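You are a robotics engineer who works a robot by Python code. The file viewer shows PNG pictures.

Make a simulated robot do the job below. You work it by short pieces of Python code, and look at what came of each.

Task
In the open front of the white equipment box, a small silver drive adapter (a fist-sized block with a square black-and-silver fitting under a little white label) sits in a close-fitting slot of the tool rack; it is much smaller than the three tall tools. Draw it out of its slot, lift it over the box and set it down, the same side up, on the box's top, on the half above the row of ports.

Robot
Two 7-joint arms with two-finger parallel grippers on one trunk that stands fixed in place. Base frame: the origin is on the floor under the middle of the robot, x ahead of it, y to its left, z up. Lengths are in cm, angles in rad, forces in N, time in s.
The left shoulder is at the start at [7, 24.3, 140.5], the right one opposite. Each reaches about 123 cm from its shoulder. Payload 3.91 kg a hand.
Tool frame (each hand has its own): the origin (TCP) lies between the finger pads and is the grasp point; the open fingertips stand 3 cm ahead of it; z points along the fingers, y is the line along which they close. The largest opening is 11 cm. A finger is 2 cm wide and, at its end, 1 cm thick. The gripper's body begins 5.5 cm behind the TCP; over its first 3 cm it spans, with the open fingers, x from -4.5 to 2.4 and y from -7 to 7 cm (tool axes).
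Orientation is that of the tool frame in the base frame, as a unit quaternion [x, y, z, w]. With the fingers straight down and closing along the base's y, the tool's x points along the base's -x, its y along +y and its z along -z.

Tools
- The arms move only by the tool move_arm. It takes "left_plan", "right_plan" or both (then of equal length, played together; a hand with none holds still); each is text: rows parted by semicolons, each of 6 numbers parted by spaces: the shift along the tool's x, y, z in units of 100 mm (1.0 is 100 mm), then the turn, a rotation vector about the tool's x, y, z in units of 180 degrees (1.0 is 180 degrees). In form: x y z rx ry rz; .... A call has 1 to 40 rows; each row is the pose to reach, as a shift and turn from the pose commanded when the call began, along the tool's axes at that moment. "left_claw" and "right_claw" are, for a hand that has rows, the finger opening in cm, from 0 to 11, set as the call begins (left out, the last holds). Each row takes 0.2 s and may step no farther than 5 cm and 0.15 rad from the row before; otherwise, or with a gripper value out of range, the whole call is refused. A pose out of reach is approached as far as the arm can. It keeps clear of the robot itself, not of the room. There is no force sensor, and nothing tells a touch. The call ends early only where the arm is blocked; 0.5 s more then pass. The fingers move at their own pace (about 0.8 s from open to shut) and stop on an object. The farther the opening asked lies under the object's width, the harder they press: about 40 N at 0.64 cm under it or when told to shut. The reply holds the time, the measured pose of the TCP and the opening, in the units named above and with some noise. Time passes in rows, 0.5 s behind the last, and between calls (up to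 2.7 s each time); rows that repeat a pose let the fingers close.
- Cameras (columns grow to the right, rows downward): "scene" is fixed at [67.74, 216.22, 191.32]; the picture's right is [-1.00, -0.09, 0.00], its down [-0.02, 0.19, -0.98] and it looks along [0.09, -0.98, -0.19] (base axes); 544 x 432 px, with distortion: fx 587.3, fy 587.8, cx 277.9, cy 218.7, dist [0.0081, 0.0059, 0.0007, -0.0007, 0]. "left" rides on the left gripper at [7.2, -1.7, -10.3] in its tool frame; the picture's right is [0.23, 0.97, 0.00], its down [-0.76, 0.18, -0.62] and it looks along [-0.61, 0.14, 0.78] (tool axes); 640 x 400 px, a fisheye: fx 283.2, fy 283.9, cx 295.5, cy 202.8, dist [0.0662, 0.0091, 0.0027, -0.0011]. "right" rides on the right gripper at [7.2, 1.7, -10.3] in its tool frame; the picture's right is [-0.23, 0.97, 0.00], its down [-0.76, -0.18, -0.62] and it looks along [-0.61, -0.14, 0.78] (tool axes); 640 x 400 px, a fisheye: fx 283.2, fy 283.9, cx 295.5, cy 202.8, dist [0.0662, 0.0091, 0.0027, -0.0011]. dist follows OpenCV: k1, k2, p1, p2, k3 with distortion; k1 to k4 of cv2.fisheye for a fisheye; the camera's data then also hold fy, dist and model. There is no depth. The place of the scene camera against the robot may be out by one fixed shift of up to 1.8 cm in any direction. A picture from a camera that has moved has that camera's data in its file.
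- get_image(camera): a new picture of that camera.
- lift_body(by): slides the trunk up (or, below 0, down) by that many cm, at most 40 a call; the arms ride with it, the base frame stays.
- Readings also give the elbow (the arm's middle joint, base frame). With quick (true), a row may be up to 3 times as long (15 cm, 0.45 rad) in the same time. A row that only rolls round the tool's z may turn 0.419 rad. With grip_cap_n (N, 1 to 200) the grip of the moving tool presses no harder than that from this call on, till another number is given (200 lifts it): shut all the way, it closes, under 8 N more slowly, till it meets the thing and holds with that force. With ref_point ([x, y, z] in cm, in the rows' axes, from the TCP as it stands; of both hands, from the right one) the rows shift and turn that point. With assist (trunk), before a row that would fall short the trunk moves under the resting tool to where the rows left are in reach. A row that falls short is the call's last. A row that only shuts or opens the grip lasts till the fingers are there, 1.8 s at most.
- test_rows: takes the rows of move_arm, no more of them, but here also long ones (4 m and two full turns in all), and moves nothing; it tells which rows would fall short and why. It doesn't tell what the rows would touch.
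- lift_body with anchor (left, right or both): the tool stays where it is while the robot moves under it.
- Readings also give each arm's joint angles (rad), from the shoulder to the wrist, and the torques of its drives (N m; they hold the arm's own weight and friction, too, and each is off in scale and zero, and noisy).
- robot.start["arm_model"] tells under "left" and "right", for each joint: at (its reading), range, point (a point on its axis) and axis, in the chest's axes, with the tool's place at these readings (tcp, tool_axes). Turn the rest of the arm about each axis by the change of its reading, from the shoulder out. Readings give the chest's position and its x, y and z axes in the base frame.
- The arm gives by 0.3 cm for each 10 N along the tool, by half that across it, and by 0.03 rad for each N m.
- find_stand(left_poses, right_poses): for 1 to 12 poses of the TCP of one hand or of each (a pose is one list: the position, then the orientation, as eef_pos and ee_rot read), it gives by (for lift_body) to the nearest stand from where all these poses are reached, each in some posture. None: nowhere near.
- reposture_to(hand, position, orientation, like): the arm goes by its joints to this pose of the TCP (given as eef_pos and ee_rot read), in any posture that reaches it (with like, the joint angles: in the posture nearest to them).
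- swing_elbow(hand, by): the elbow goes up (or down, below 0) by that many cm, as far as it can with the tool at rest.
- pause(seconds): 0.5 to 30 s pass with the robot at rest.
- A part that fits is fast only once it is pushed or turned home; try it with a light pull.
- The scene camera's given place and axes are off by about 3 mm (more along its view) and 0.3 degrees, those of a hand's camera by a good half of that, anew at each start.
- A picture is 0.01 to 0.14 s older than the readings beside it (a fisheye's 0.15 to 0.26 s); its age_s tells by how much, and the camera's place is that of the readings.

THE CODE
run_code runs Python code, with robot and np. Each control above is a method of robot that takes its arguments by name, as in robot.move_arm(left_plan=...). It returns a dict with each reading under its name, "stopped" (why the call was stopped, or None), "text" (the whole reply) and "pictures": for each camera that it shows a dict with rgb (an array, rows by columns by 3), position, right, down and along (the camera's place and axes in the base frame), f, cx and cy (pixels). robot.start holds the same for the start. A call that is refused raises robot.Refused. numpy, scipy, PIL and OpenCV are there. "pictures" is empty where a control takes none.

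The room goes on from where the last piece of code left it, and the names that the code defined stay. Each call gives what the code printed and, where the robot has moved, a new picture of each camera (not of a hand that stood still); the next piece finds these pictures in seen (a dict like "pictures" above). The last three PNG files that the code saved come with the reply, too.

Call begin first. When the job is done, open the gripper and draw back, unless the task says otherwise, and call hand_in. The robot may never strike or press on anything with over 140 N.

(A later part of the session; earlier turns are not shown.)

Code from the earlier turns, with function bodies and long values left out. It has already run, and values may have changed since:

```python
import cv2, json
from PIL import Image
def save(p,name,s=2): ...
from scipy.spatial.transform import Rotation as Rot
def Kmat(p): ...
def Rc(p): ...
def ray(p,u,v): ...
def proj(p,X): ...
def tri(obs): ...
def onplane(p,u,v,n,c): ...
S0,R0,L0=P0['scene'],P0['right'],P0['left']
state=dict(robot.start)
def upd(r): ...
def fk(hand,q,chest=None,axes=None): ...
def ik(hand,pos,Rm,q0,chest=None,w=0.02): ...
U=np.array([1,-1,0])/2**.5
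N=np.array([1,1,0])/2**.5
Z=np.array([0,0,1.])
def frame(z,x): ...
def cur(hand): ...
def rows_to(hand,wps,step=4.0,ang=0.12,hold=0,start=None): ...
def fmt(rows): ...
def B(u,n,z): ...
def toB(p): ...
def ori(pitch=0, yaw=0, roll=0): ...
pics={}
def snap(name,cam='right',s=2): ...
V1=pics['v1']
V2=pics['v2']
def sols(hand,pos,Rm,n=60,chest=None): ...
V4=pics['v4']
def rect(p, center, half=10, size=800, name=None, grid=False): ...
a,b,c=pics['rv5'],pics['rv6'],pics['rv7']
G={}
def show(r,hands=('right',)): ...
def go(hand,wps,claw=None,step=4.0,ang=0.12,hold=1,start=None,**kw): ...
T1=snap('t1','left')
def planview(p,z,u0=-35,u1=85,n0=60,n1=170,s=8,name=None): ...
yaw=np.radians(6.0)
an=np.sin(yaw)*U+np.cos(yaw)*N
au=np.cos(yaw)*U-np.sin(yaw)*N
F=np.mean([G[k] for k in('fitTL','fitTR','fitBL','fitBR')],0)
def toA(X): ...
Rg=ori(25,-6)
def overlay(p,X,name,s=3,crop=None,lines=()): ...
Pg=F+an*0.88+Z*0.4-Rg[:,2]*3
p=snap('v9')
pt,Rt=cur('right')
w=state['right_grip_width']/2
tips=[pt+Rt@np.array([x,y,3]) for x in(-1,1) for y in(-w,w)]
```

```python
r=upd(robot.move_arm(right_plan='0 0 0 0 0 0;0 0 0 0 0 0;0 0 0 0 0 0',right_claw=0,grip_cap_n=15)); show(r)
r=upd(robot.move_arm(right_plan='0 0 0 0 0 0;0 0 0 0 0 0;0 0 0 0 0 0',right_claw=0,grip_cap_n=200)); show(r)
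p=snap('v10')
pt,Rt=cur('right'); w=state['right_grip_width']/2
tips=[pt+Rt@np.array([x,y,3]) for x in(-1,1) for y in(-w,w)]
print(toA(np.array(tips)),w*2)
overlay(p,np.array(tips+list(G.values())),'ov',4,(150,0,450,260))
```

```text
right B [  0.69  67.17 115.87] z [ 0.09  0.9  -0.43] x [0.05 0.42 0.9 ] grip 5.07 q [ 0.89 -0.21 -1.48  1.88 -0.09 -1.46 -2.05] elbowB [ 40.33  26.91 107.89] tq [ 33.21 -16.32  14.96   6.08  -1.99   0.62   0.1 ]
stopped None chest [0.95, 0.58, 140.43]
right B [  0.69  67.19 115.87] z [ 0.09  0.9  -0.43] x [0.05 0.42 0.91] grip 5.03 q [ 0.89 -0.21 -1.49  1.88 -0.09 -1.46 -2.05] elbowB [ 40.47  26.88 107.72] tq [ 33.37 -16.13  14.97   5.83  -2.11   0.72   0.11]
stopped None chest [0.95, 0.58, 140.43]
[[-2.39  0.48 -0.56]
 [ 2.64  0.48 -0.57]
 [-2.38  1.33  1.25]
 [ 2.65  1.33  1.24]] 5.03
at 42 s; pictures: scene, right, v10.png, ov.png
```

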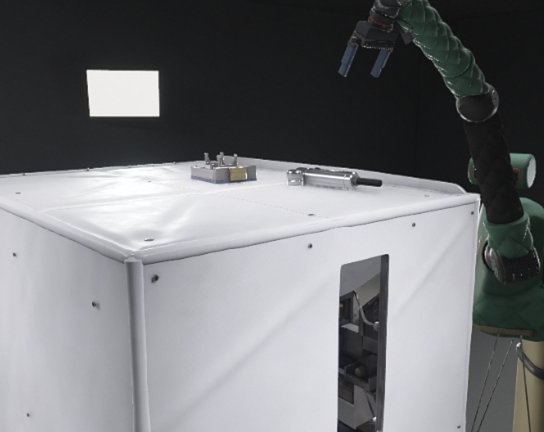

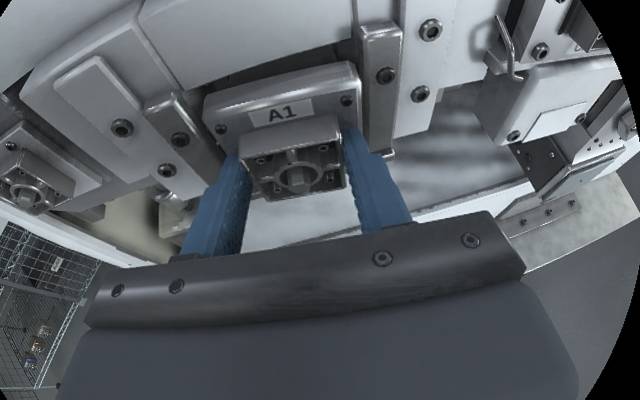

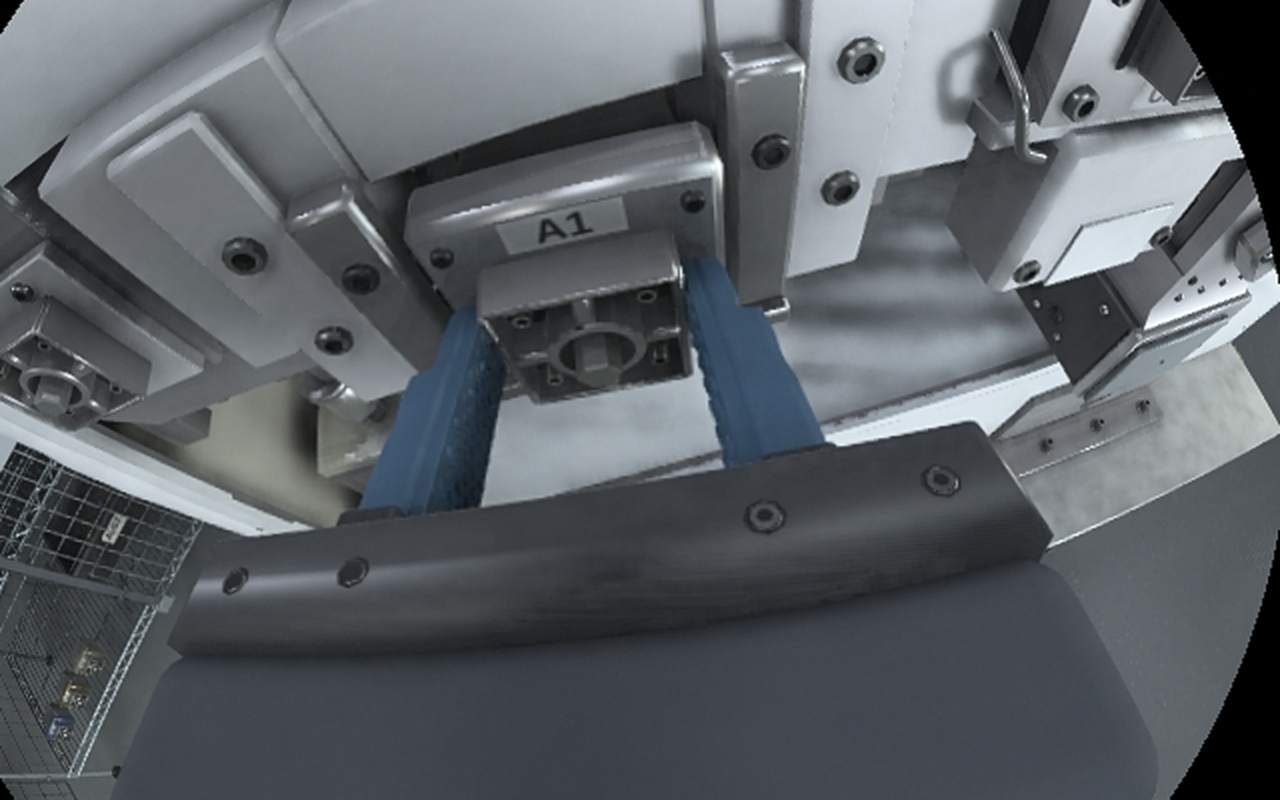

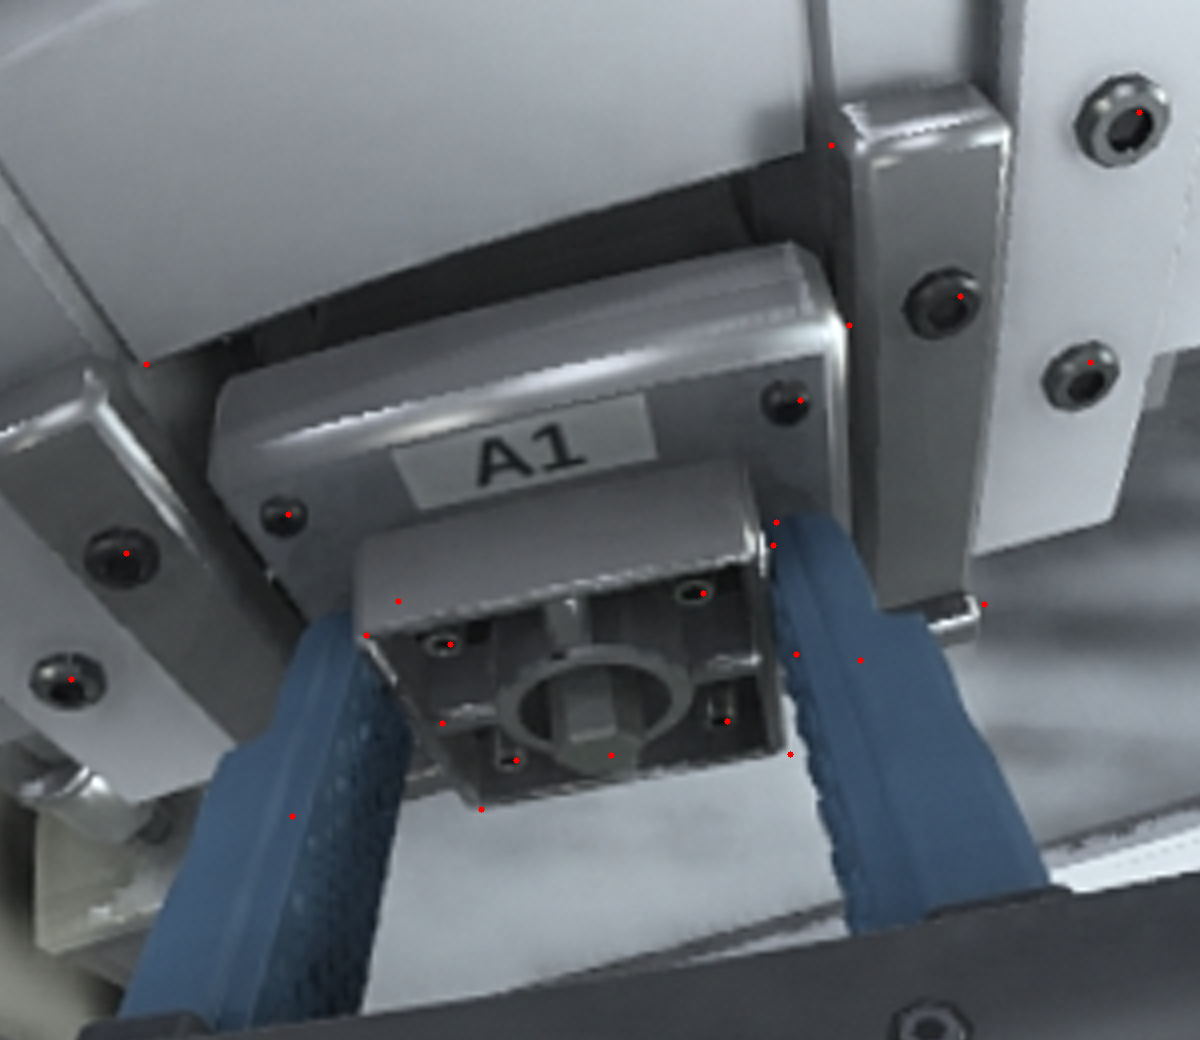

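```python
REF=pics['v10']
cmd=[Pg.copy(),Rg.copy()]   # tracked commanded pose
def step_to(p,R=None,step=0.3,ang=0.02,hold=2,via=(),**kw):
    R=cmd[1] if R is None else R
    r=go('right',list(via)+[(p,R)],step=step,ang=ang,hold=hold,start=(cmd[0],cmd[1]),**kw)
    cmd[0]=np.array(p,float);cmd[1]=R
    pm,Rm=cur('right'); print('dev',toB(pm-p),np.degrees(toB(Rot.from_matrix(Rm@R.T).as_rotvec())))
    return r
feat={'holeL':(221,129),'holeR':(346,100),'label':(282,113),'hex':(299,186),'sTR':(323,148)}
def slip(p,ref=None):
    ref=REF if ref is None else ref
    g0=cv2.cvtColor(cv2.resize(ref['rgb'],None,fx=4,fy=4,interpolation=cv2.INTER_CUBIC),cv2.COLOR_RGB2GRAY)
    g1=cv2.cvtColor(cv2.resize(p['rgb'],None,fx=4,fy=4,interpolation=cv2.INTER_CUBIC),cv2.COLOR_RGB2GRAY)
    for k,(u,v) in feat.items():
        h=(14 if k=='label' else 7)*4; s=60; u*=4;v*=4
        t=g0[v-h:v+h,u-h:u+h]; w=g1[v-h-s:v+h+s,u-h-s:u+h+s]
        m=cv2.matchTemplate(w,t,cv2.TM_CCOEFF_NORMED); _,mx,_,loc=cv2.minMaxLoc(m)
        print(k,((loc[0]-s)/4,(loc[1]-s)/4),round(mx,2),end='; ')
    print()
step_to(cmd[0]+Z*0.3-N*1.0,via=[(cmd[0]+Z*0.3,Rg)])
p=snap('v11'); slip(p)
```

```text
right B [  0.68  66.28 116.29] z [ 0.09  0.9  -0.43] x [0.05 0.42 0.9 ] grip 5.03 q [ 0.89 -0.2  -1.49  1.9  -0.09 -1.48 -2.05] elbowB [ 40.47  26.55 107.56] tq [ 34.58 -19.04  16.67   8.06  -2.99   1.25   0.09]
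stopped None chest [1.0, 0.62, 140.43]
dev [0.12 0.11 0.07] [-0.24  0.33  0.03]
holeL (0.0, 0.0) 0.97; holeR (0.0, 0.0) 0.98; label (0.0, 0.0) 1.0; hex (0.0, -0.5) 0.88; sTR (-0.25, 0.0) 0.98;
at 44 s; pictures: scene, right, v11.png
```

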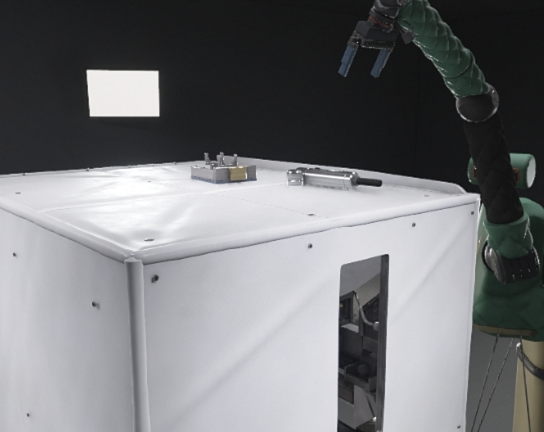

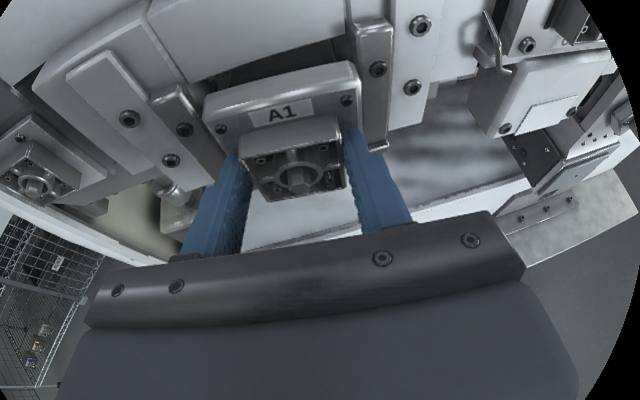

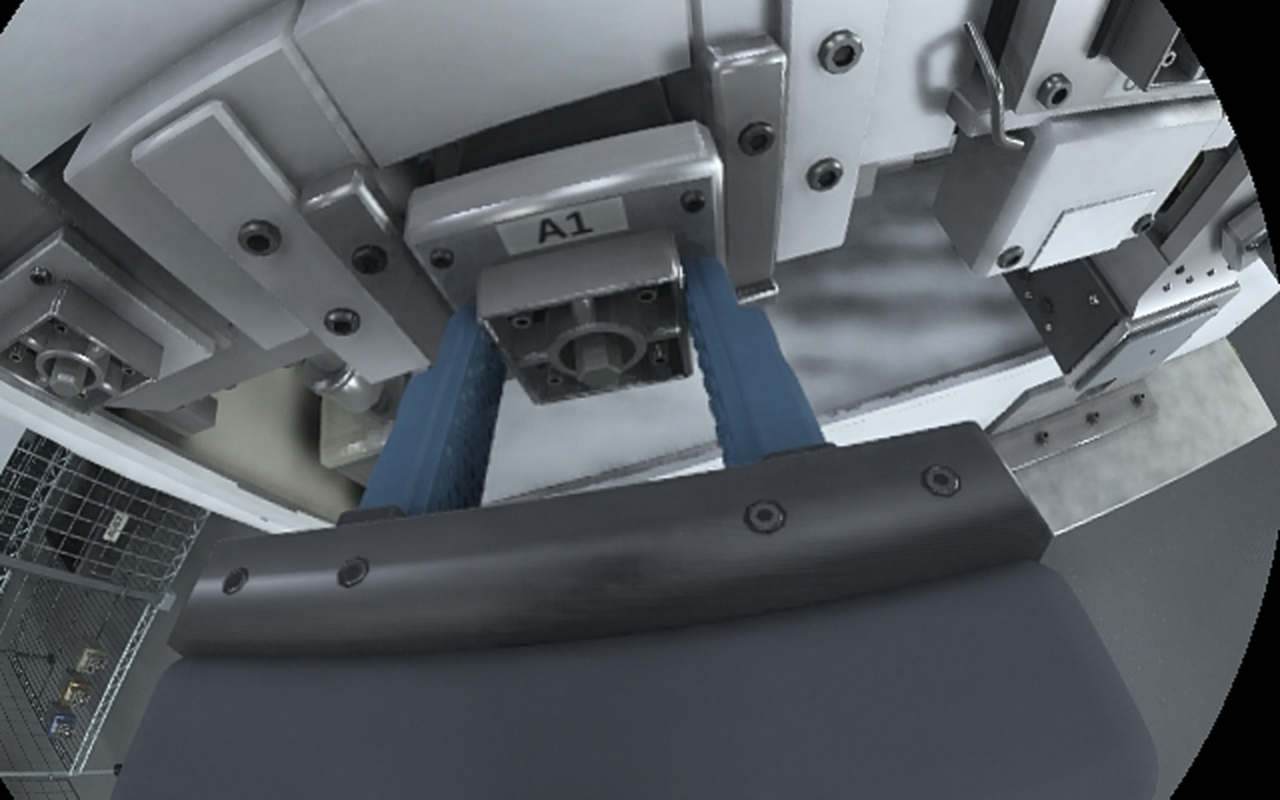

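```python
Pc=F+an*2.0+Z*0.3-N*1.0
Ry=Rot.from_rotvec(Z*np.radians(5)).as_matrix()
p1=Pc+Ry@(cmd[0]-Pc); R1=Ry@cmd[1]
step_to(p1-N*2.0,R1,via=[(p1-N*0.3,R1)])
p=snap('v12'); slip(p)
```

```text
right B [  0.78  64.18 116.26] z [ 0.01  0.91 -0.42] x [0.01 0.42 0.91] grip 5.03 q [ 0.89 -0.16 -1.49  1.97 -0.05 -1.43 -2.08] elbowB [ 42.61  25.58 107.5 ] tq [ 34.9  -17.28  16.94   7.85  -2.89   1.34   0.05]
stopped None chest [1.0, 0.6, 140.43]
dev [-0.11  0.03  0.04] [0.07 0.21 0.02]
holeL (0.0, -0.25) 0.94; holeR (0.0, -0.25) 0.97; label (0.0, -0.25) 0.99; hex (0.25, -0.5) 0.87; sTR (0.0, -0.25) 0.97;
at 47 s; pictures: scene, right, v12.png
```

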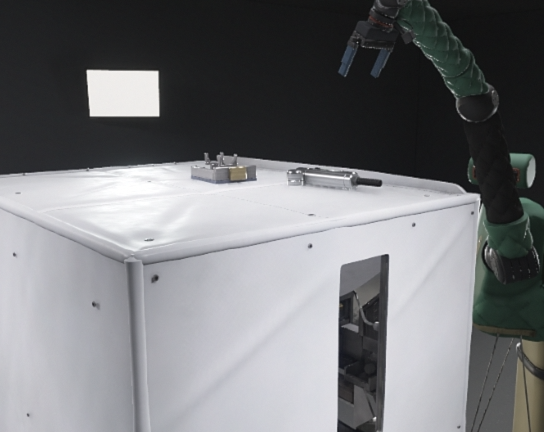

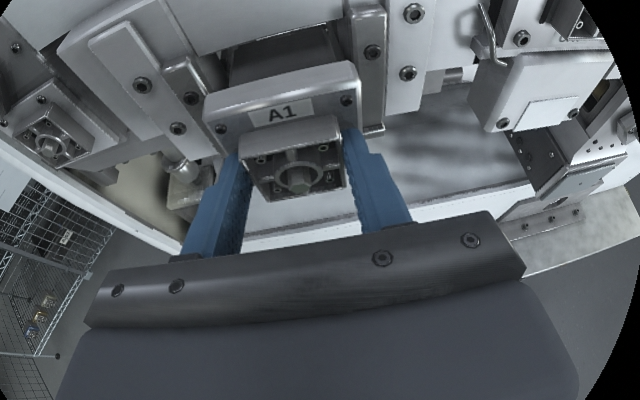

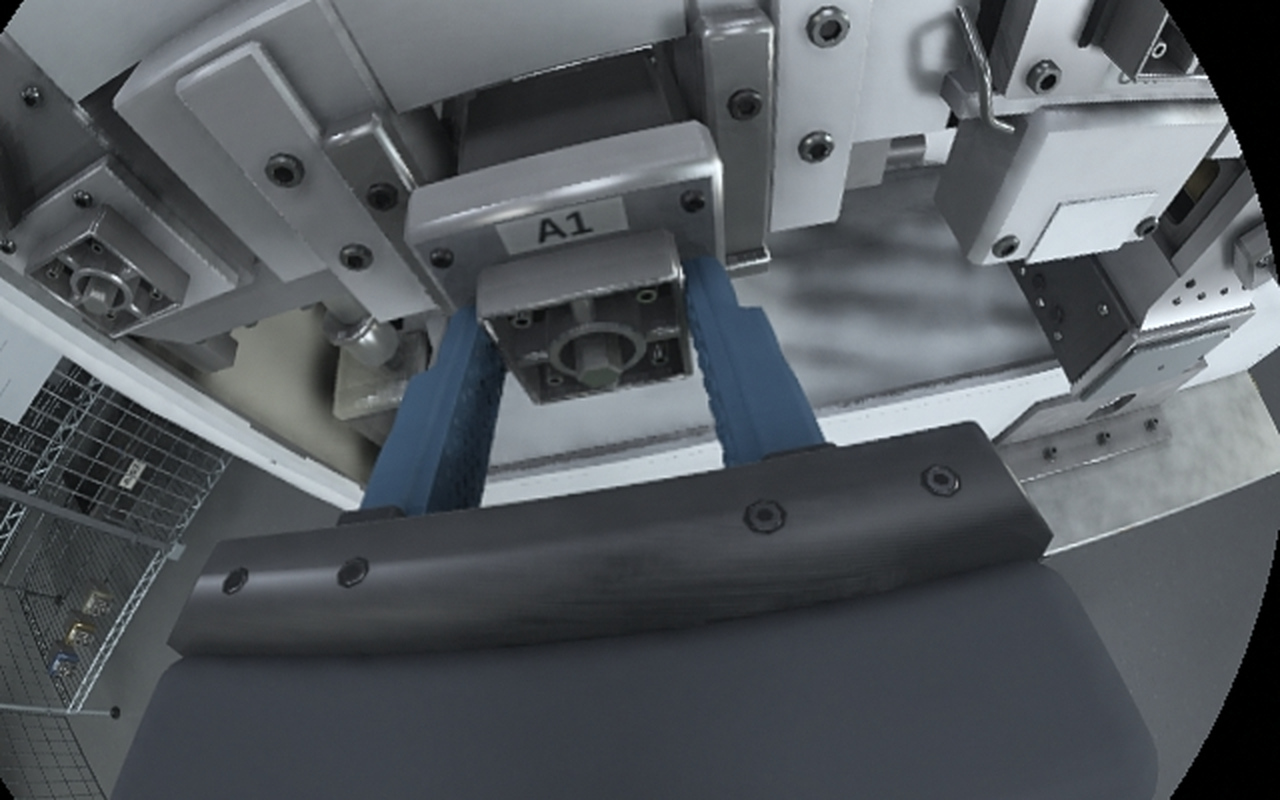

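```python
step_to(cmd[0]-N*3.0,step=0.4)
p=snap('v13'); slip(p)
```

```text
right B [  0.98  61.08 116.24] z [ 0.01  0.91 -0.42] x [0.01 0.42 0.91] grip 5.03 q [ 0.88 -0.13 -1.51  2.03 -0.07 -1.47 -2.07] elbowB [ 43.59  24.36 106.9 ] tq [ 34.26 -16.31  16.56   8.06  -2.92   1.33   0.09]
stopped None chest [0.98, 0.57, 140.43]
dev [ 0.08 -0.07  0.02] [0.07 0.21 0.02]
holeL (0.0, -0.25) 0.94; holeR (-0.25, -0.25) 0.94; label (0.0, -0.25) 0.99; hex (0.25, -0.5) 0.79; sTR (-0.25, -0.25) 0.98;
at 50 s; pictures: scene, right, v13.png
```

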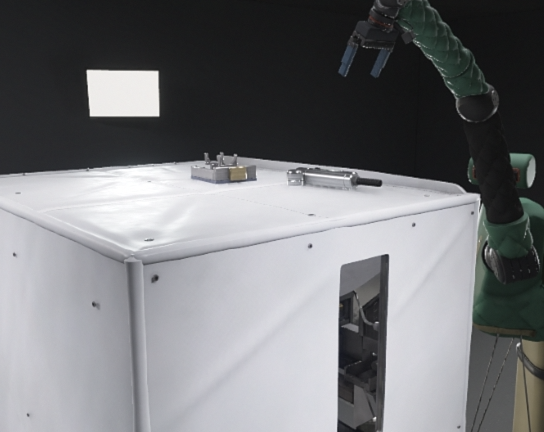

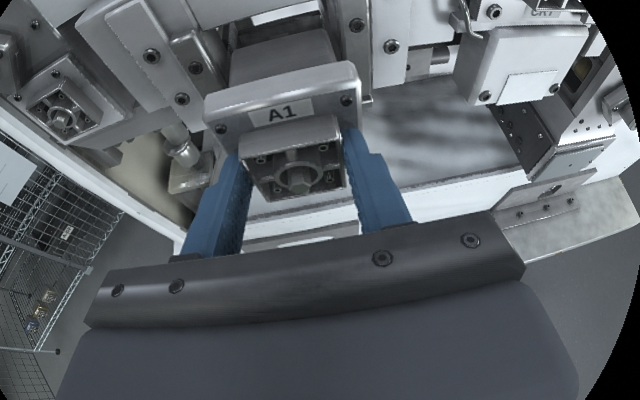

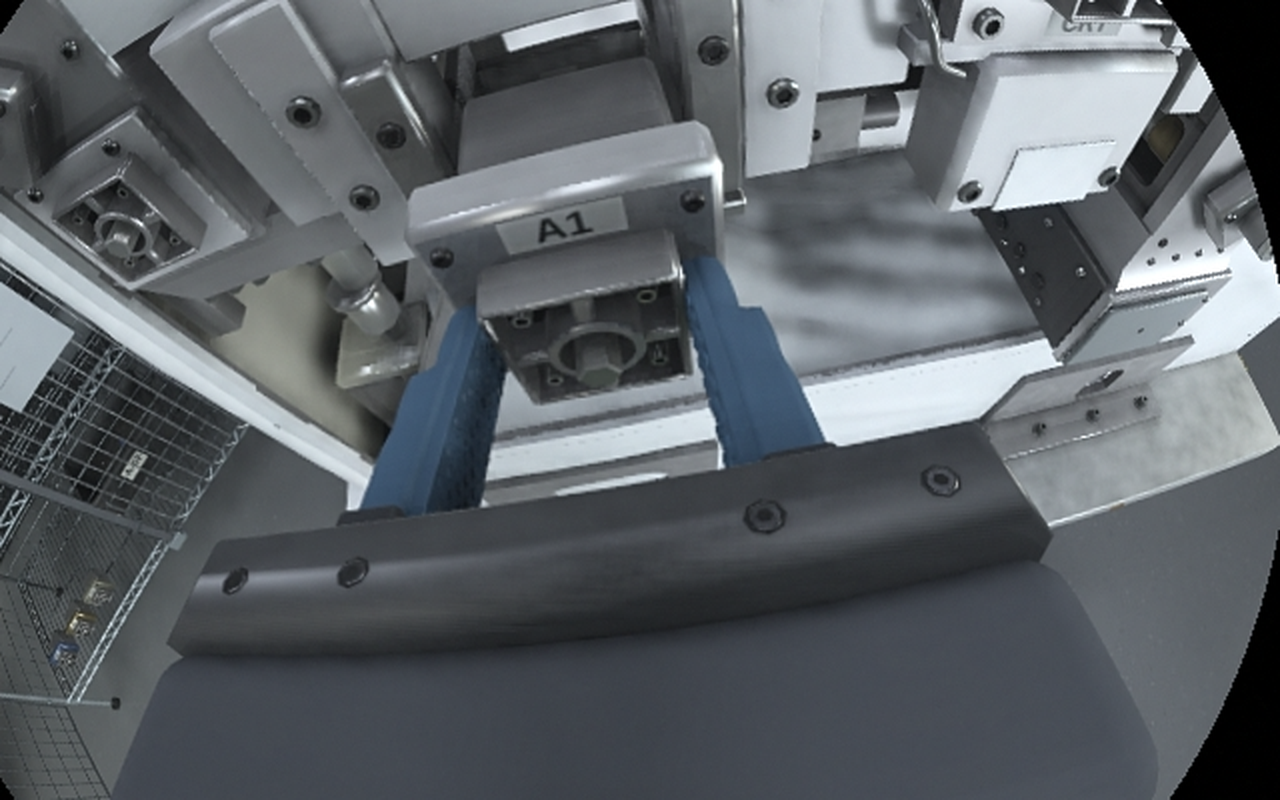

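```python
for h in (2.0,2.5,3.0,3.5):
    print(h,toA(onplane(REF,231,50,Z,F[2]+h)),toA(onplane(REF,325,28.5,Z,F[2]+h)),toA(onplane(REF,228,86,Z,F[2]+h)),toA(onplane(REF,336,61,Z,F[2]+h)))
upd(robot.pause(seconds=6))
p=snap('v14'); slip(p); print(state['right_grip_width'])
```

```text
2.0 [-3.51 10.18  2.  ] [3.18 9.89 2.  ] [-3.5   6.12  2.  ] [3.19 6.02 2.  ]
2.5 [-3.27  9.32  2.5 ] [3.11 9.05 2.5 ] [-3.25  5.45  2.5 ] [3.12 5.36 2.5 ]
3.0 [-3.03  8.46  3.  ] [3.03 8.2  3.  ] [-3.01  4.79  3.  ] [3.04 4.69 3.  ]
3.5 [-2.78  7.6   3.5 ] [2.96 7.35 3.5 ] [-2.77  4.12  3.5 ] [2.97 4.03 3.5 ]
holeL (0.0, -0.25) 0.94; holeR (-0.25, -0.25) 0.94; label (0.0, -0.25) 0.99; hex (0.25, -0.5) 0.85; sTR (-0.25, -0.25) 0.97; 
5.03
at 56 s; pictures: scene, v14.png
```

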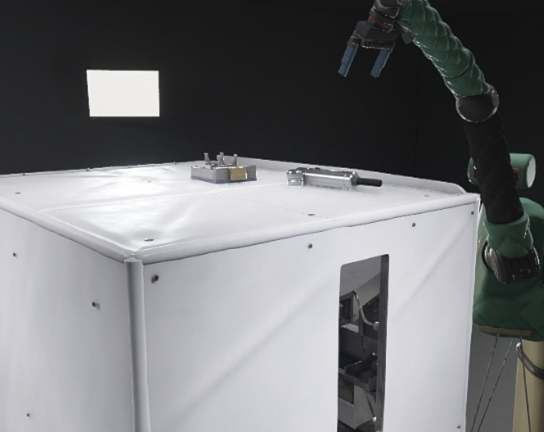

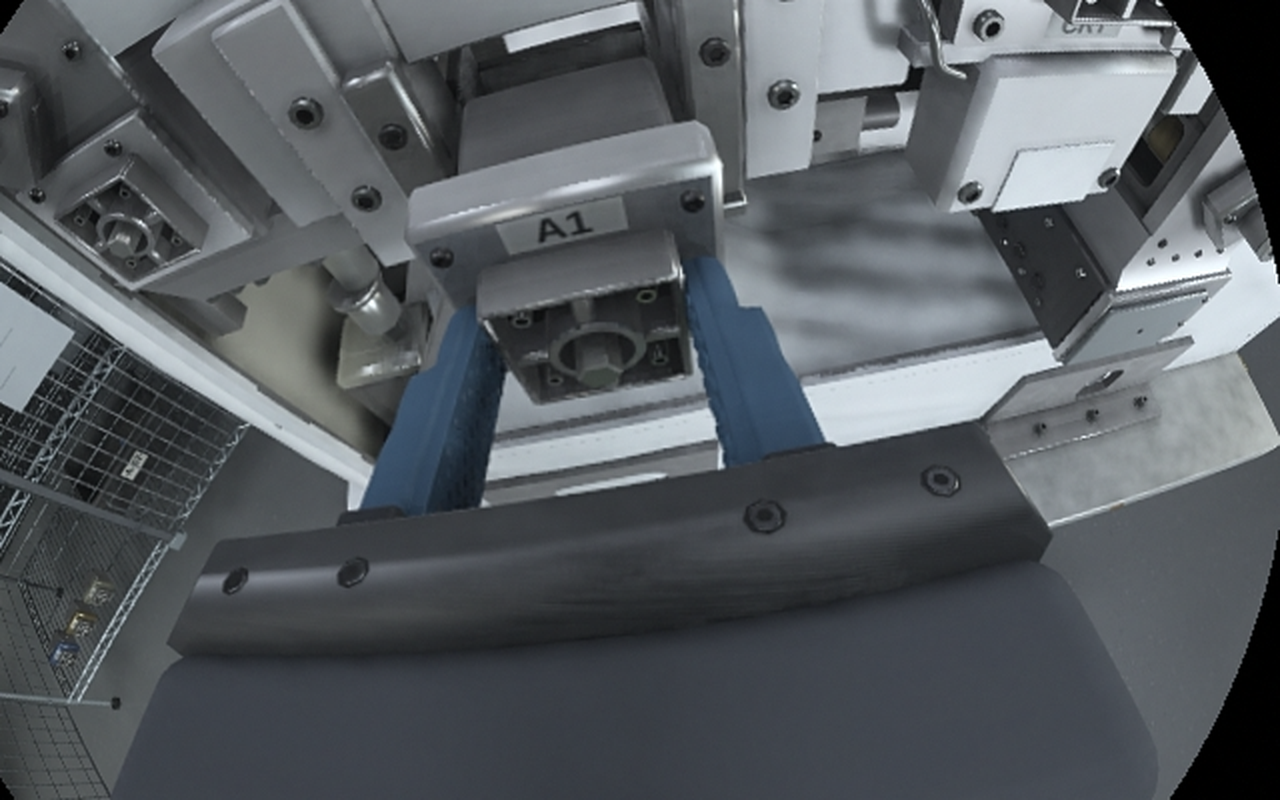

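```python
step_to(cmd[0]-N*4.0,step=0.4)
p=snap('v15'); slip(p)
step_to(cmd[0]-N*6.0,step=0.7)
p=snap('v16'); slip(p)
```

```text
right B [  0.98  57.06 116.36] z [ 0.01  0.91 -0.42] x [0.01 0.42 0.91] grip 5.03 q [ 0.86 -0.11 -1.54  2.11 -0.09 -1.53 -2.07] elbowB [ 43.97  23.32 105.64] tq [ 32.76 -15.86  15.69   7.46  -2.91   1.29   0.06]
stopped None chest [0.96, 0.54, 140.44]
dev [ 0.08 -0.09  0.14] [0.07 0.21 0.02]
holeL (0.0, -0.25) 0.95; holeR (-0.25, -0.25) 0.94; label (0.0, -0.25) 0.99; hex (0.25, -0.5) 0.86; sTR (-0.25, -0.25) 0.97; 
right B [  1.02  51.12 116.27] z [ 0.01  0.91 -0.42] x [0.01 0.42 0.91] grip 5.03 q [ 0.84 -0.07 -1.58  2.23 -0.14 -1.62 -2.05] elbowB [ 44.92  21.38 104.44] tq [ 30.11 -14.66  14.87   7.44  -3.06   1.28   0.12]
stopped None chest [1.01, 0.63, 140.48]
dev [ 0.13 -0.03  0.05] [0.07 0.21 0.02]
holeL (0.0, -0.25) 0.96; holeR (-0.25, -0.5) 0.94; label (0.0, -0.25) 0.98; hex (-0.25, -0.25) 0.85; sTR (-0.25, -0.5) 0.95;
at 62 s; pictures: scene, right, v15.png, v16.png
```

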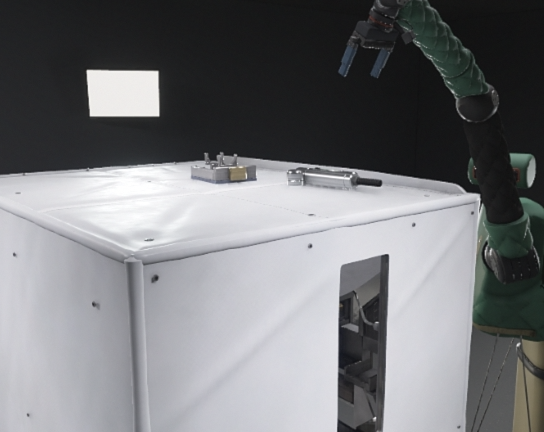

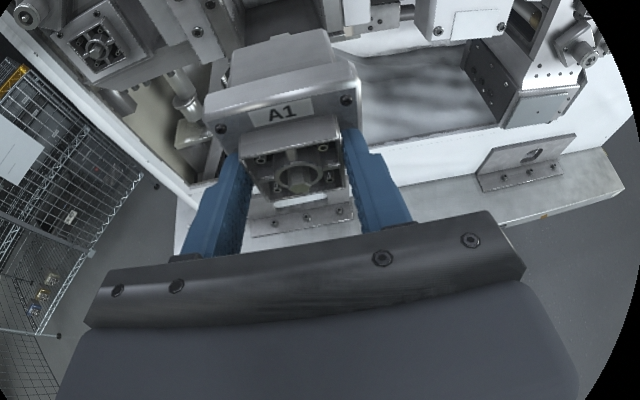

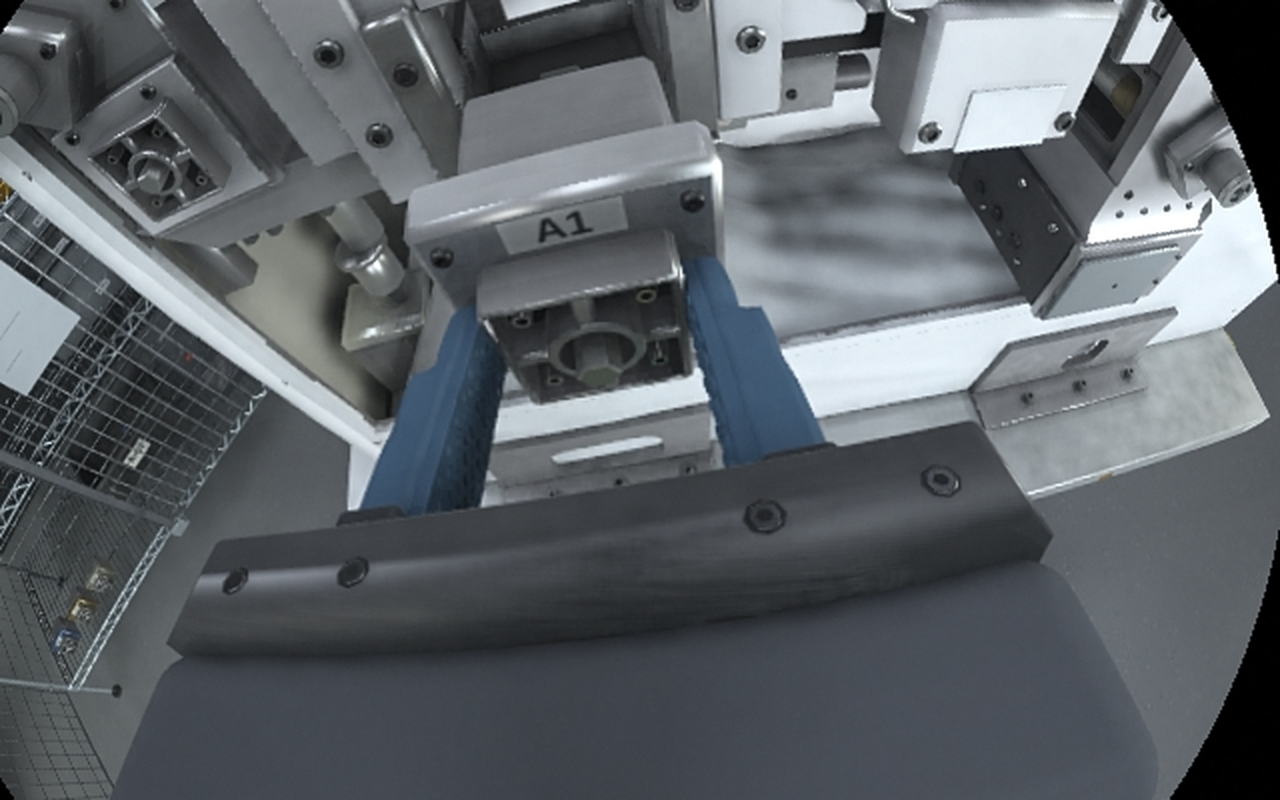

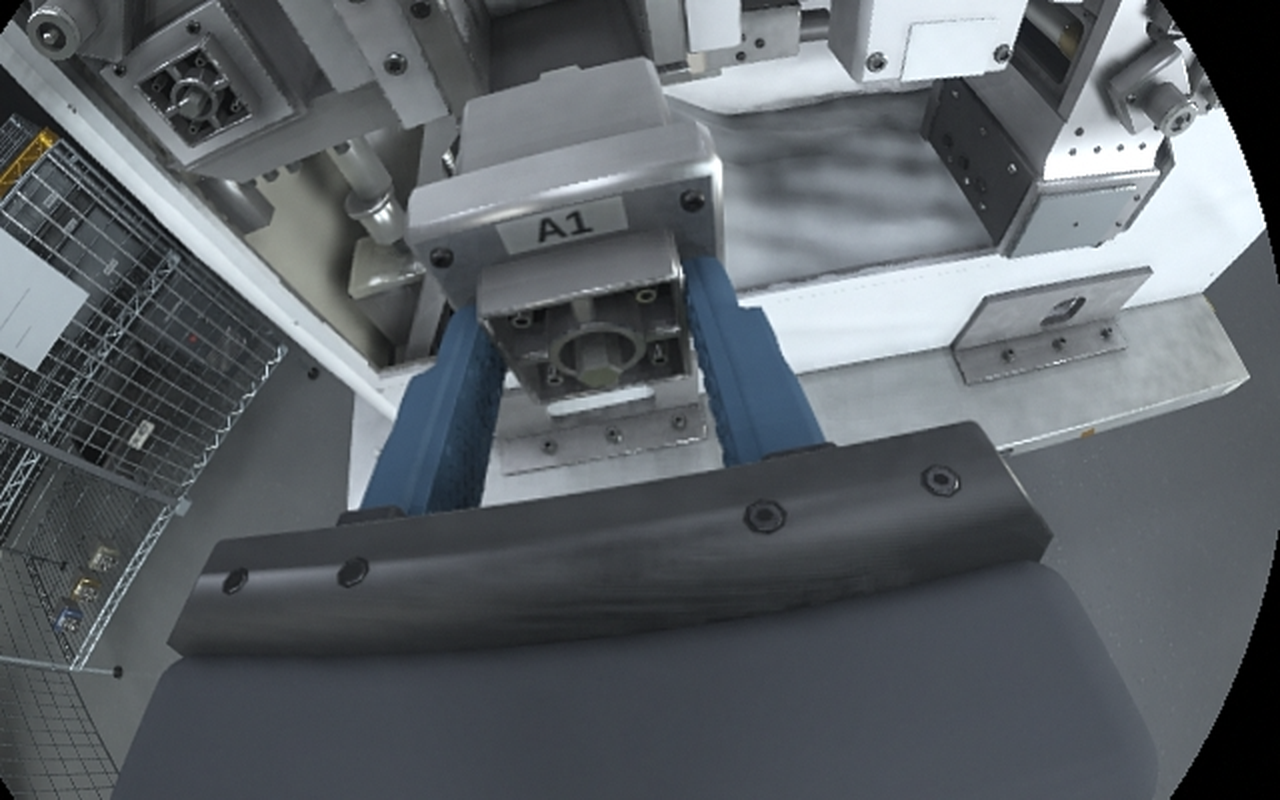

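```python
for h in (0.3,0.7,1.0): print(h,toA(onplane(REF,271,37,Z,F[2]+h)),toA(onplane(REF,288,33,Z,F[2]+h)))
print('CP knob',toB(tri([(V1,84,120),(V2,17,51),(L0,174,33)])[0]),tri([(V1,84,120),(V2,17,51),(L0,174,33)])[1])
print('QC2',toB(tri([(V1,199,73),(R0,443,103),(L0,83,112)])[0]))
print('port6',toB(tri([(V1,430,25),(L0,28,187)])[0]))
path=[(B(15,46,119),ori(25,25)),(B(28,45,135),ori(25,45)),(B(30,45,160),ori(25,50)),(B(30,47,184),ori(25,55)),(B(30,68,184),ori(25,70)),(B(30,86,184),ori(25,90)),(B(30,86,174),ori(25,90))]
q=np.array(state['right_joint angles'])
for p_,R_ in path:
    q,e=ik('right',p_,R_,q); pts_=toB(fk('right',q)[2]); print(toB(p_),q,round(e,2),'elbow',pts_[3],'wrist',pts_[5])
rows=rows_to('right',path,step=5,ang=0.15,start=tuple(cmd)); print(len(rows))
print(robot.test_rows(right_plan=fmt(rows))['text'])
```

```text
0.3 [-0.91 13.38  0.3 ] [ 0.5  13.34  0.3 ]
0.7 [-0.83 12.68  0.7 ] [ 0.54 12.64  0.7 ]
1.0 [-0.77 12.16  1.  ] [ 0.56 12.12  1.  ]
CP knob [ -1.69  67.63 158.65] [0.16146340759166206, 0.16463703892436904, 0.08076693573104107]
QC2 [ 22.29  65.89 159.47]
port6 [ 53.9   65.82 159.53]
[ 15.  46. 119.] [ 1.06  0.38 -1.5   2.41  0.35 -0.99 -2.27] 0.0 elbow [ 65.62   8.09 115.7 ] wrist [ 22.27  30.4  127.03]
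[ 28.  45. 135.] [ 1.54  0.68 -1.48  2.32  1.47 -0.51 -3.  ] 0.0 elbow [ 75.25  -2.7  139.51] wrist [ 40.17  32.83 143.03]
[ 30.  45. 160.] [ 1.19  0.12 -0.46  2.12  1.57 -1.54 -3.  ] 0.77 elbow [ 61.48  20.84 123.56] wrist [ 42.77  33.59 168.2 ]
[ 30.  47. 184.] [ 1.54 -0.2  -0.17  1.71  1.57 -1.85 -3.  ] 0.99 elbow [ 51.4   33.4  142.65] wrist [ 43.78  36.64 192.02]
[ 30.  68. 184.] [ 1.57 -0.3  -0.24  1.37  1.57 -1.73 -3.  ] 14.28 elbow [ 46.24  36.29 144.1 ] wrist [ 42.36  53.66 190.88]
[ 30.  86. 184.] [ 1.61 -0.4  -0.2   1.06  1.67 -1.7  -3.  ] 28.59 elbow [ 41.32  38.31 145.94] wrist [ 42.92  65.85 187.71]
[ 30.  86. 174.] [ 1.47 -0.4  -0.25  1.17  1.65 -1.74 -3.  ] 28.38 elbow [ 41.35  38.56 139.17] wrist [ 42.82  66.97 180.35]
31
right hand would fall short: row 28, 29, 30, 31 (row 28: the arm is stretched; short by 3.7 cm and 0.07 rad; no clear posture reaches the last pose from here; with assist the robot looks for a place from which the rows are in reach)
at 62 s; pictures: scene
```

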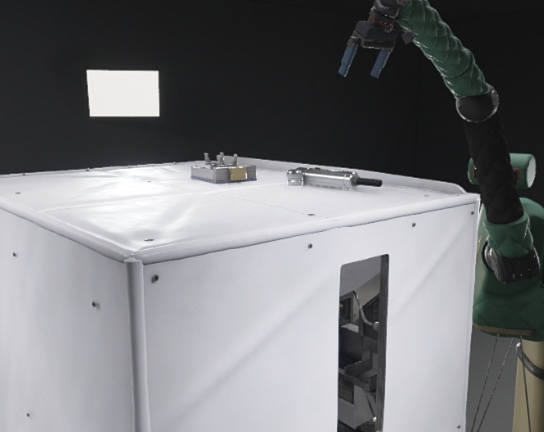

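```python
print('MGT post',toB(tri([(pics['v16'],591,58),(V4,597,137)])[0]))
for yw,uu in((0,42),(12,40),(20,35)):
    path=[(B(15,46.5,117),ori(25,yw)),(B(uu,44,122),ori(25,yw)),(B(uu,44,150),ori(25,yw)),(B(uu,44,184),ori(25,yw)),(B(25,65,184),ori(25,0)),(B(20,88,182),ori(25,0)),(B(20,88,174.4),ori(25,0))]
    q=np.array(state['right_joint angles'])
    for p_,R_ in path:
        q,e=ik('right',p_,R_,q); pts_=toB(fk('right',q)[2]); print(toB(p_),q,round(e,2),'elbow',pts_[3],'wrist',pts_[5])
    rows=rows_to('right',path,step=5,ang=0.15,start=tuple(cmd)); print(len(rows))
    print(robot.test_rows(right_plan=fmt(rows))['text'])
```

```text
MGT post [ 40.07  67.82 106.46]
[ 15.   46.5 117. ] [ 0.89  0.24 -1.49  2.4  -0.01 -1.46 -2.08] 0.0 elbow [ 57.96  10.8  107.2 ] wrist [ 15.    29.29 125.03]
[ 42.  44. 122.] [ 0.98  0.77 -1.21  2.4   0.43 -0.98 -2.26] 0.0 elbow [ 71.5  -12.06 118.82] wrist [ 42.    26.79 130.03]
[ 42.  44. 150.] [ 1.42  0.68 -0.97  2.35  0.99 -1.24 -2.28] 0.0 elbow [ 75.21  -3.55 136.09] wrist [ 42.    26.79 158.03]
[ 42.  44. 184.] [ 1.87  0.48 -0.79  1.88  1.4  -1.47 -2.45] 0.0 elbow [ 70.63   4.51 157.55] wrist [ 42.    26.79 192.03]
[ 25.  65. 184.] [ 2.08  0.14 -1.12  1.57  1.29 -1.24 -2.3 ] 0.0 elbow [ 57.48  17.92 168.42] wrist [ 25.    47.79 192.03]
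[ 20.  88. 182.] [ 2.14 -0.25 -1.3   0.92  1.38 -0.99 -2.54] 0.0 elbow [ 40.46  30.16 169.14] wrist [ 20.    70.79 190.03]
[ 20.   88.  174.4] [ 2.07 -0.19 -1.37  1.09  1.28 -0.95 -2.4 ] 0.0 elbow [ 44.3   30.11 166.32] wrist [ 20.    70.79 182.43]
35
every row is in reach
[ 15.   46.5 117. ] [ 0.95  0.32 -1.49  2.4   0.14 -1.23 -2.15] 0.0 elbow [ 61.72   8.94 110.42] wrist [ 18.58  29.66 125.03]
[ 40.  44. 122.] [ 1.07  0.81 -1.29  2.37  0.61 -0.78 -2.41] 0.0 elbow [ 72.87 -12.67 122.27] wrist [ 43.58  27.16 130.03]
[ 40.  44. 150.] [ 1.49  0.74 -1.06  2.33  1.17 -1.01 -2.43] 0.0 elbow [ 75.74  -6.28 139.27] wrist [ 43.58  27.16 158.03]
[ 40.  44. 184.] [ 1.91  0.54 -0.86  1.86  1.6  -1.29 -2.6 ] 0.0 elbow [ 71.04   1.66 158.86] wrist [ 43.58  27.16 192.03]
[ 25.  65. 184.] [ 2.11  0.15 -1.17  1.57  1.32 -1.21 -2.29] 0.0 elbow [ 57.36  16.81 169.72] wrist [ 25.    47.79 192.03]
[ 20.  88. 182.] [ 2.19 -0.23 -1.4   0.92  1.48 -0.93 -2.53] 0.0 elbow [ 39.93  28.89 171.26] wrist [ 20.    70.79 190.03]
[ 20.   88.  174.4] [ 2.14 -0.18 -1.47  1.09  1.38 -0.87 -2.38] 0.0 elbow [ 43.54  28.67 169.13] wrist [ 20.    70.79 182.43]
35
every row is in reach
[ 15.   46.5 117. ] [ 1.01  0.36 -1.51  2.39  0.24 -1.06 -2.21] 0.0 elbow [ 64.13   8.07 113.24] wrist [ 20.88  30.33 125.03]
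[ 35.  44. 122.] [ 1.17  0.77 -1.41  2.39  0.64 -0.7  -2.42] 0.0 elbow [ 73.76  -9.6  125.13] wrist [ 40.88  27.83 130.03]
[ 35.  44. 150.] [ 1.59  0.72 -1.16  2.34  1.24 -0.89 -2.46] 0.0 elbow [ 75.55  -4.97 142.95] wrist [ 40.88  27.83 158.03]
[ 35.  44. 184.] [ 1.96  0.52 -0.92  1.87  1.72 -1.19 -2.65] 0.0 elbow [ 70.18   1.67 161.  ] wrist [ 40.88  27.83 192.03]
[ 25.  65. 184.] [ 2.11  0.15 -1.16  1.57  1.32 -1.21 -2.29] 0.0 elbow [ 57.38  16.94 169.56] wrist [ 25.    47.79 192.03]
[ 20.  88. 182.] [ 2.2  -0.23 -1.41  0.92  1.49 -0.93 -2.53] 0.0 elbow [ 39.89  28.82 171.37] wrist [ 20.    70.79 190.03]
[ 20.   88.  174.4] [ 2.14 -0.18 -1.48  1.09  1.39 -0.87 -2.38] 0.0 elbow [ 43.49  28.6  169.27] wrist [ 20.    70.79 182.43]
33
every row is in reach
at 62 s; pictures: scene
```

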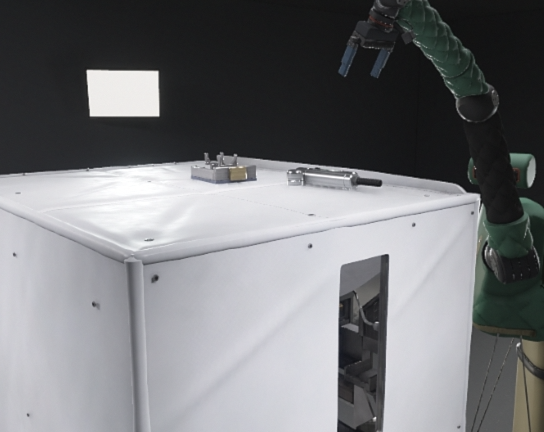

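```python
step_to(B(40,44,122),ori(25,10),step=1.5,ang=0.04,via=[(B(15,46,117),ori(25,10))])
p=snap('v17'); slip(p)
step_to(B(40,44,152),ori(25,10),step=1.5,ang=0.04)
p=snap('v18'); slip(p)
```

```text
right B [ 40.16  43.9  121.95] z [-0.15  0.89 -0.42] x [-0.07  0.42  0.91] grip 5.03 q [ 1.12  0.81 -1.34  2.41  0.53 -0.82 -2.3 ] elbowB [ 73.43 -12.29 123.51] tq [37.94  7.98 17.68  2.83 -2.19  1.7   0.14]
stopped None chest [1.0, 0.16, 140.3]
dev [ 0.16 -0.1  -0.05] [-0.09 -0.03 -0.42]
holeL (0.0, -0.5) 0.93; holeR (0.0, -1.0) 0.9; label (0.0, -0.5) 0.93; hex (6.25, 11.75) 0.52; sTR (-0.25, -0.5) 0.89; 
right B [ 40.13  43.85 151.97] z [-0.15  0.89 -0.42] x [-0.07  0.42  0.91] grip 5.03 q [ 1.62  0.75 -1.12  2.34  1.18 -1.01 -2.33] elbowB [ 75.81  -6.84 143.96] tq [ 40.51   2.27  17.94 -10.    -2.4    1.81   0.06]
stopped None chest [1.12, 0.06, 140.14]
dev [ 0.13 -0.15 -0.03] [-0.02 -0.01 -0.23]
holeL (-0.25, -0.5) 0.94; holeR (0.0, -1.25) 0.89; label (0.0, -0.5) 0.95; hex (0.0, -0.5) 0.77; sTR (-0.25, -0.75) 0.91;
at 75 s; pictures: scene, right, v17.png, v18.png
```

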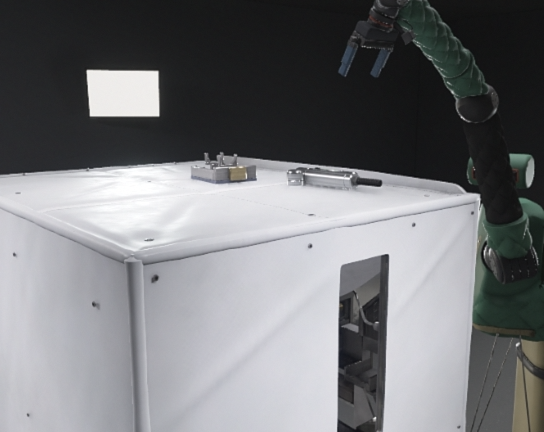

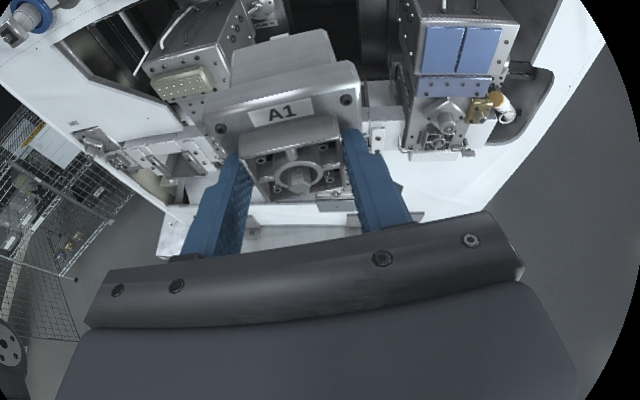

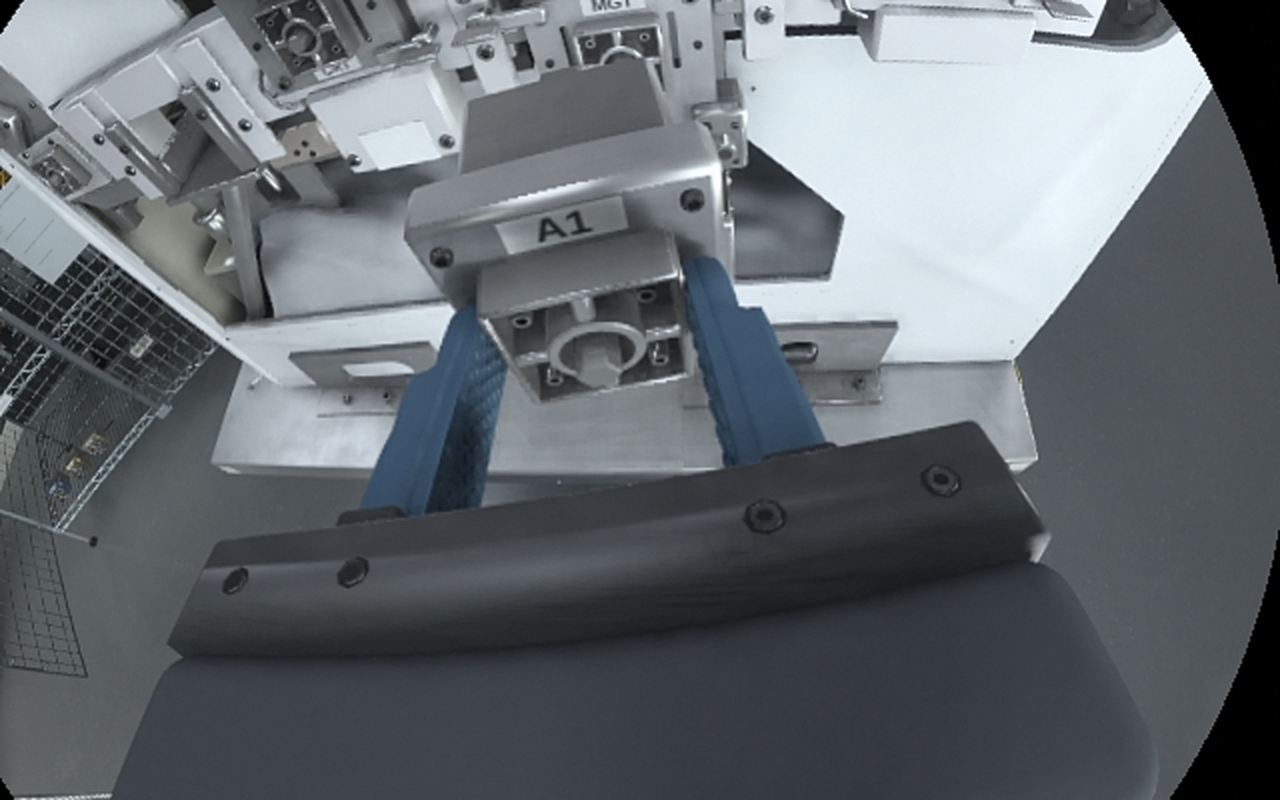

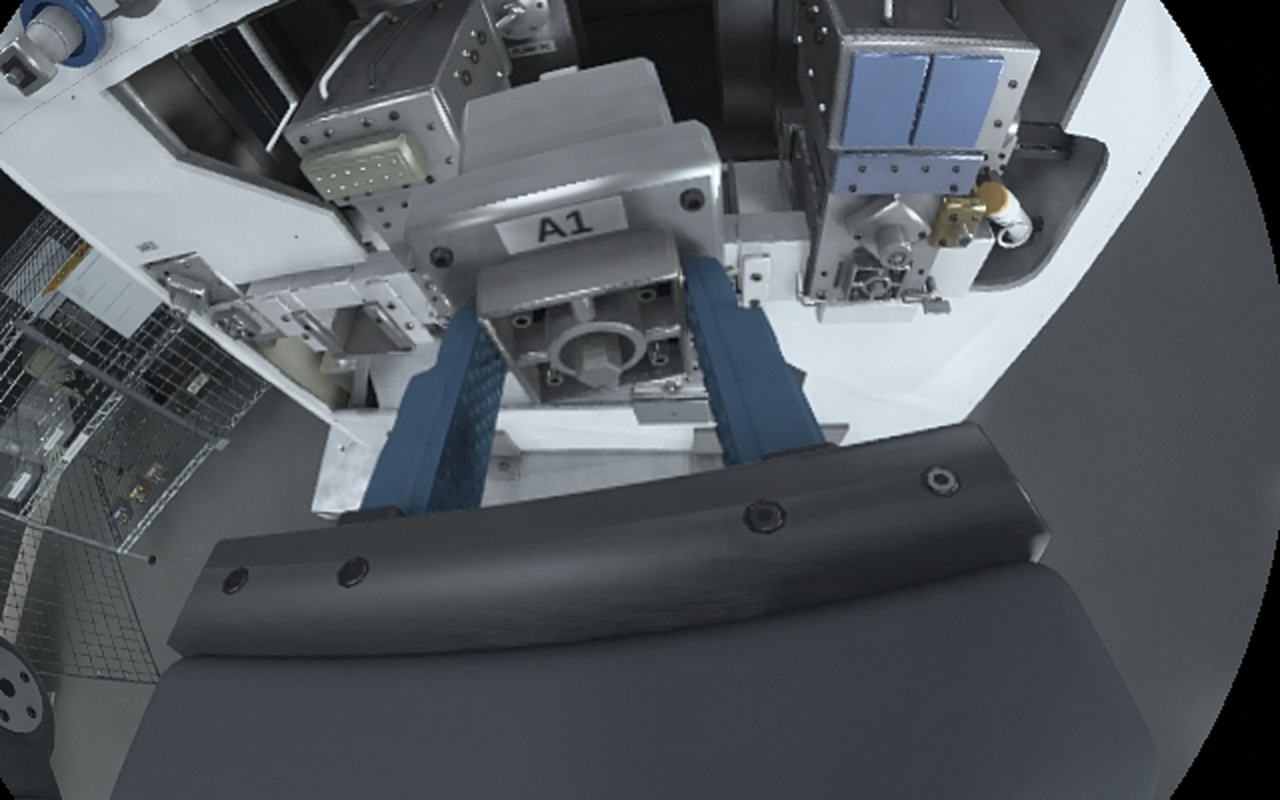

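```python
step_to(B(40,44,187),ori(25,10),step=1.5,ang=0.04)
p=snap('v19'); slip(p)
step_to(B(32,70,187),ori(25,0),step=1.5,ang=0.04)
p=snap('v20'); slip(p)
T2=snap('t2','left')
```

```text
right B [ 40.18  43.91 186.9 ] z [-0.15  0.89 -0.43] x [-0.07  0.42  0.9 ] grip 5.03 q [ 2.02  0.55 -0.93  1.82  1.64 -1.27 -2.57] elbowB [ 70.2   -0.71 163.33] tq [ 41.23  -1.4   14.37 -13.69  -2.2    2.09   0.08]
stopped None chest [1.14, 0.11, 140.45]
dev [ 0.18 -0.09 -0.1 ] [-0.18  0.   -0.39]
holeL (0.0, -0.75) 0.9; holeR (0.25, -1.5) 0.9; label (-0.25, -0.75) 0.94; hex (0.25, -0.5) 0.93; sTR (-0.25, -0.75) 0.9; 
right B [ 32.46  69.82 186.94] z [ 0.    0.91 -0.42] x [0.   0.42 0.91] grip 5.03 q [ 2.1   0.14 -1.14  1.4   1.36 -1.19 -2.47] elbowB [ 57.29  17.51 168.89] tq [ 48.48   8.51  16.89 -11.    -2.32   2.04   0.06]
stopped None chest [1.26, 0.31, 140.57]
dev [ 0.46 -0.18 -0.06] [-0.06  0.08 -0.21]
holeL (-0.25, -0.75) 0.9; holeR (0.0, -1.5) 0.91; label (-0.25, -0.75) 0.94; hex (-15.0, 2.25) 0.38; sTR (-12.25, 1.25) 0.87;
at 88 s; pictures: scene, right, v19.png, v20.png, t2.png
```

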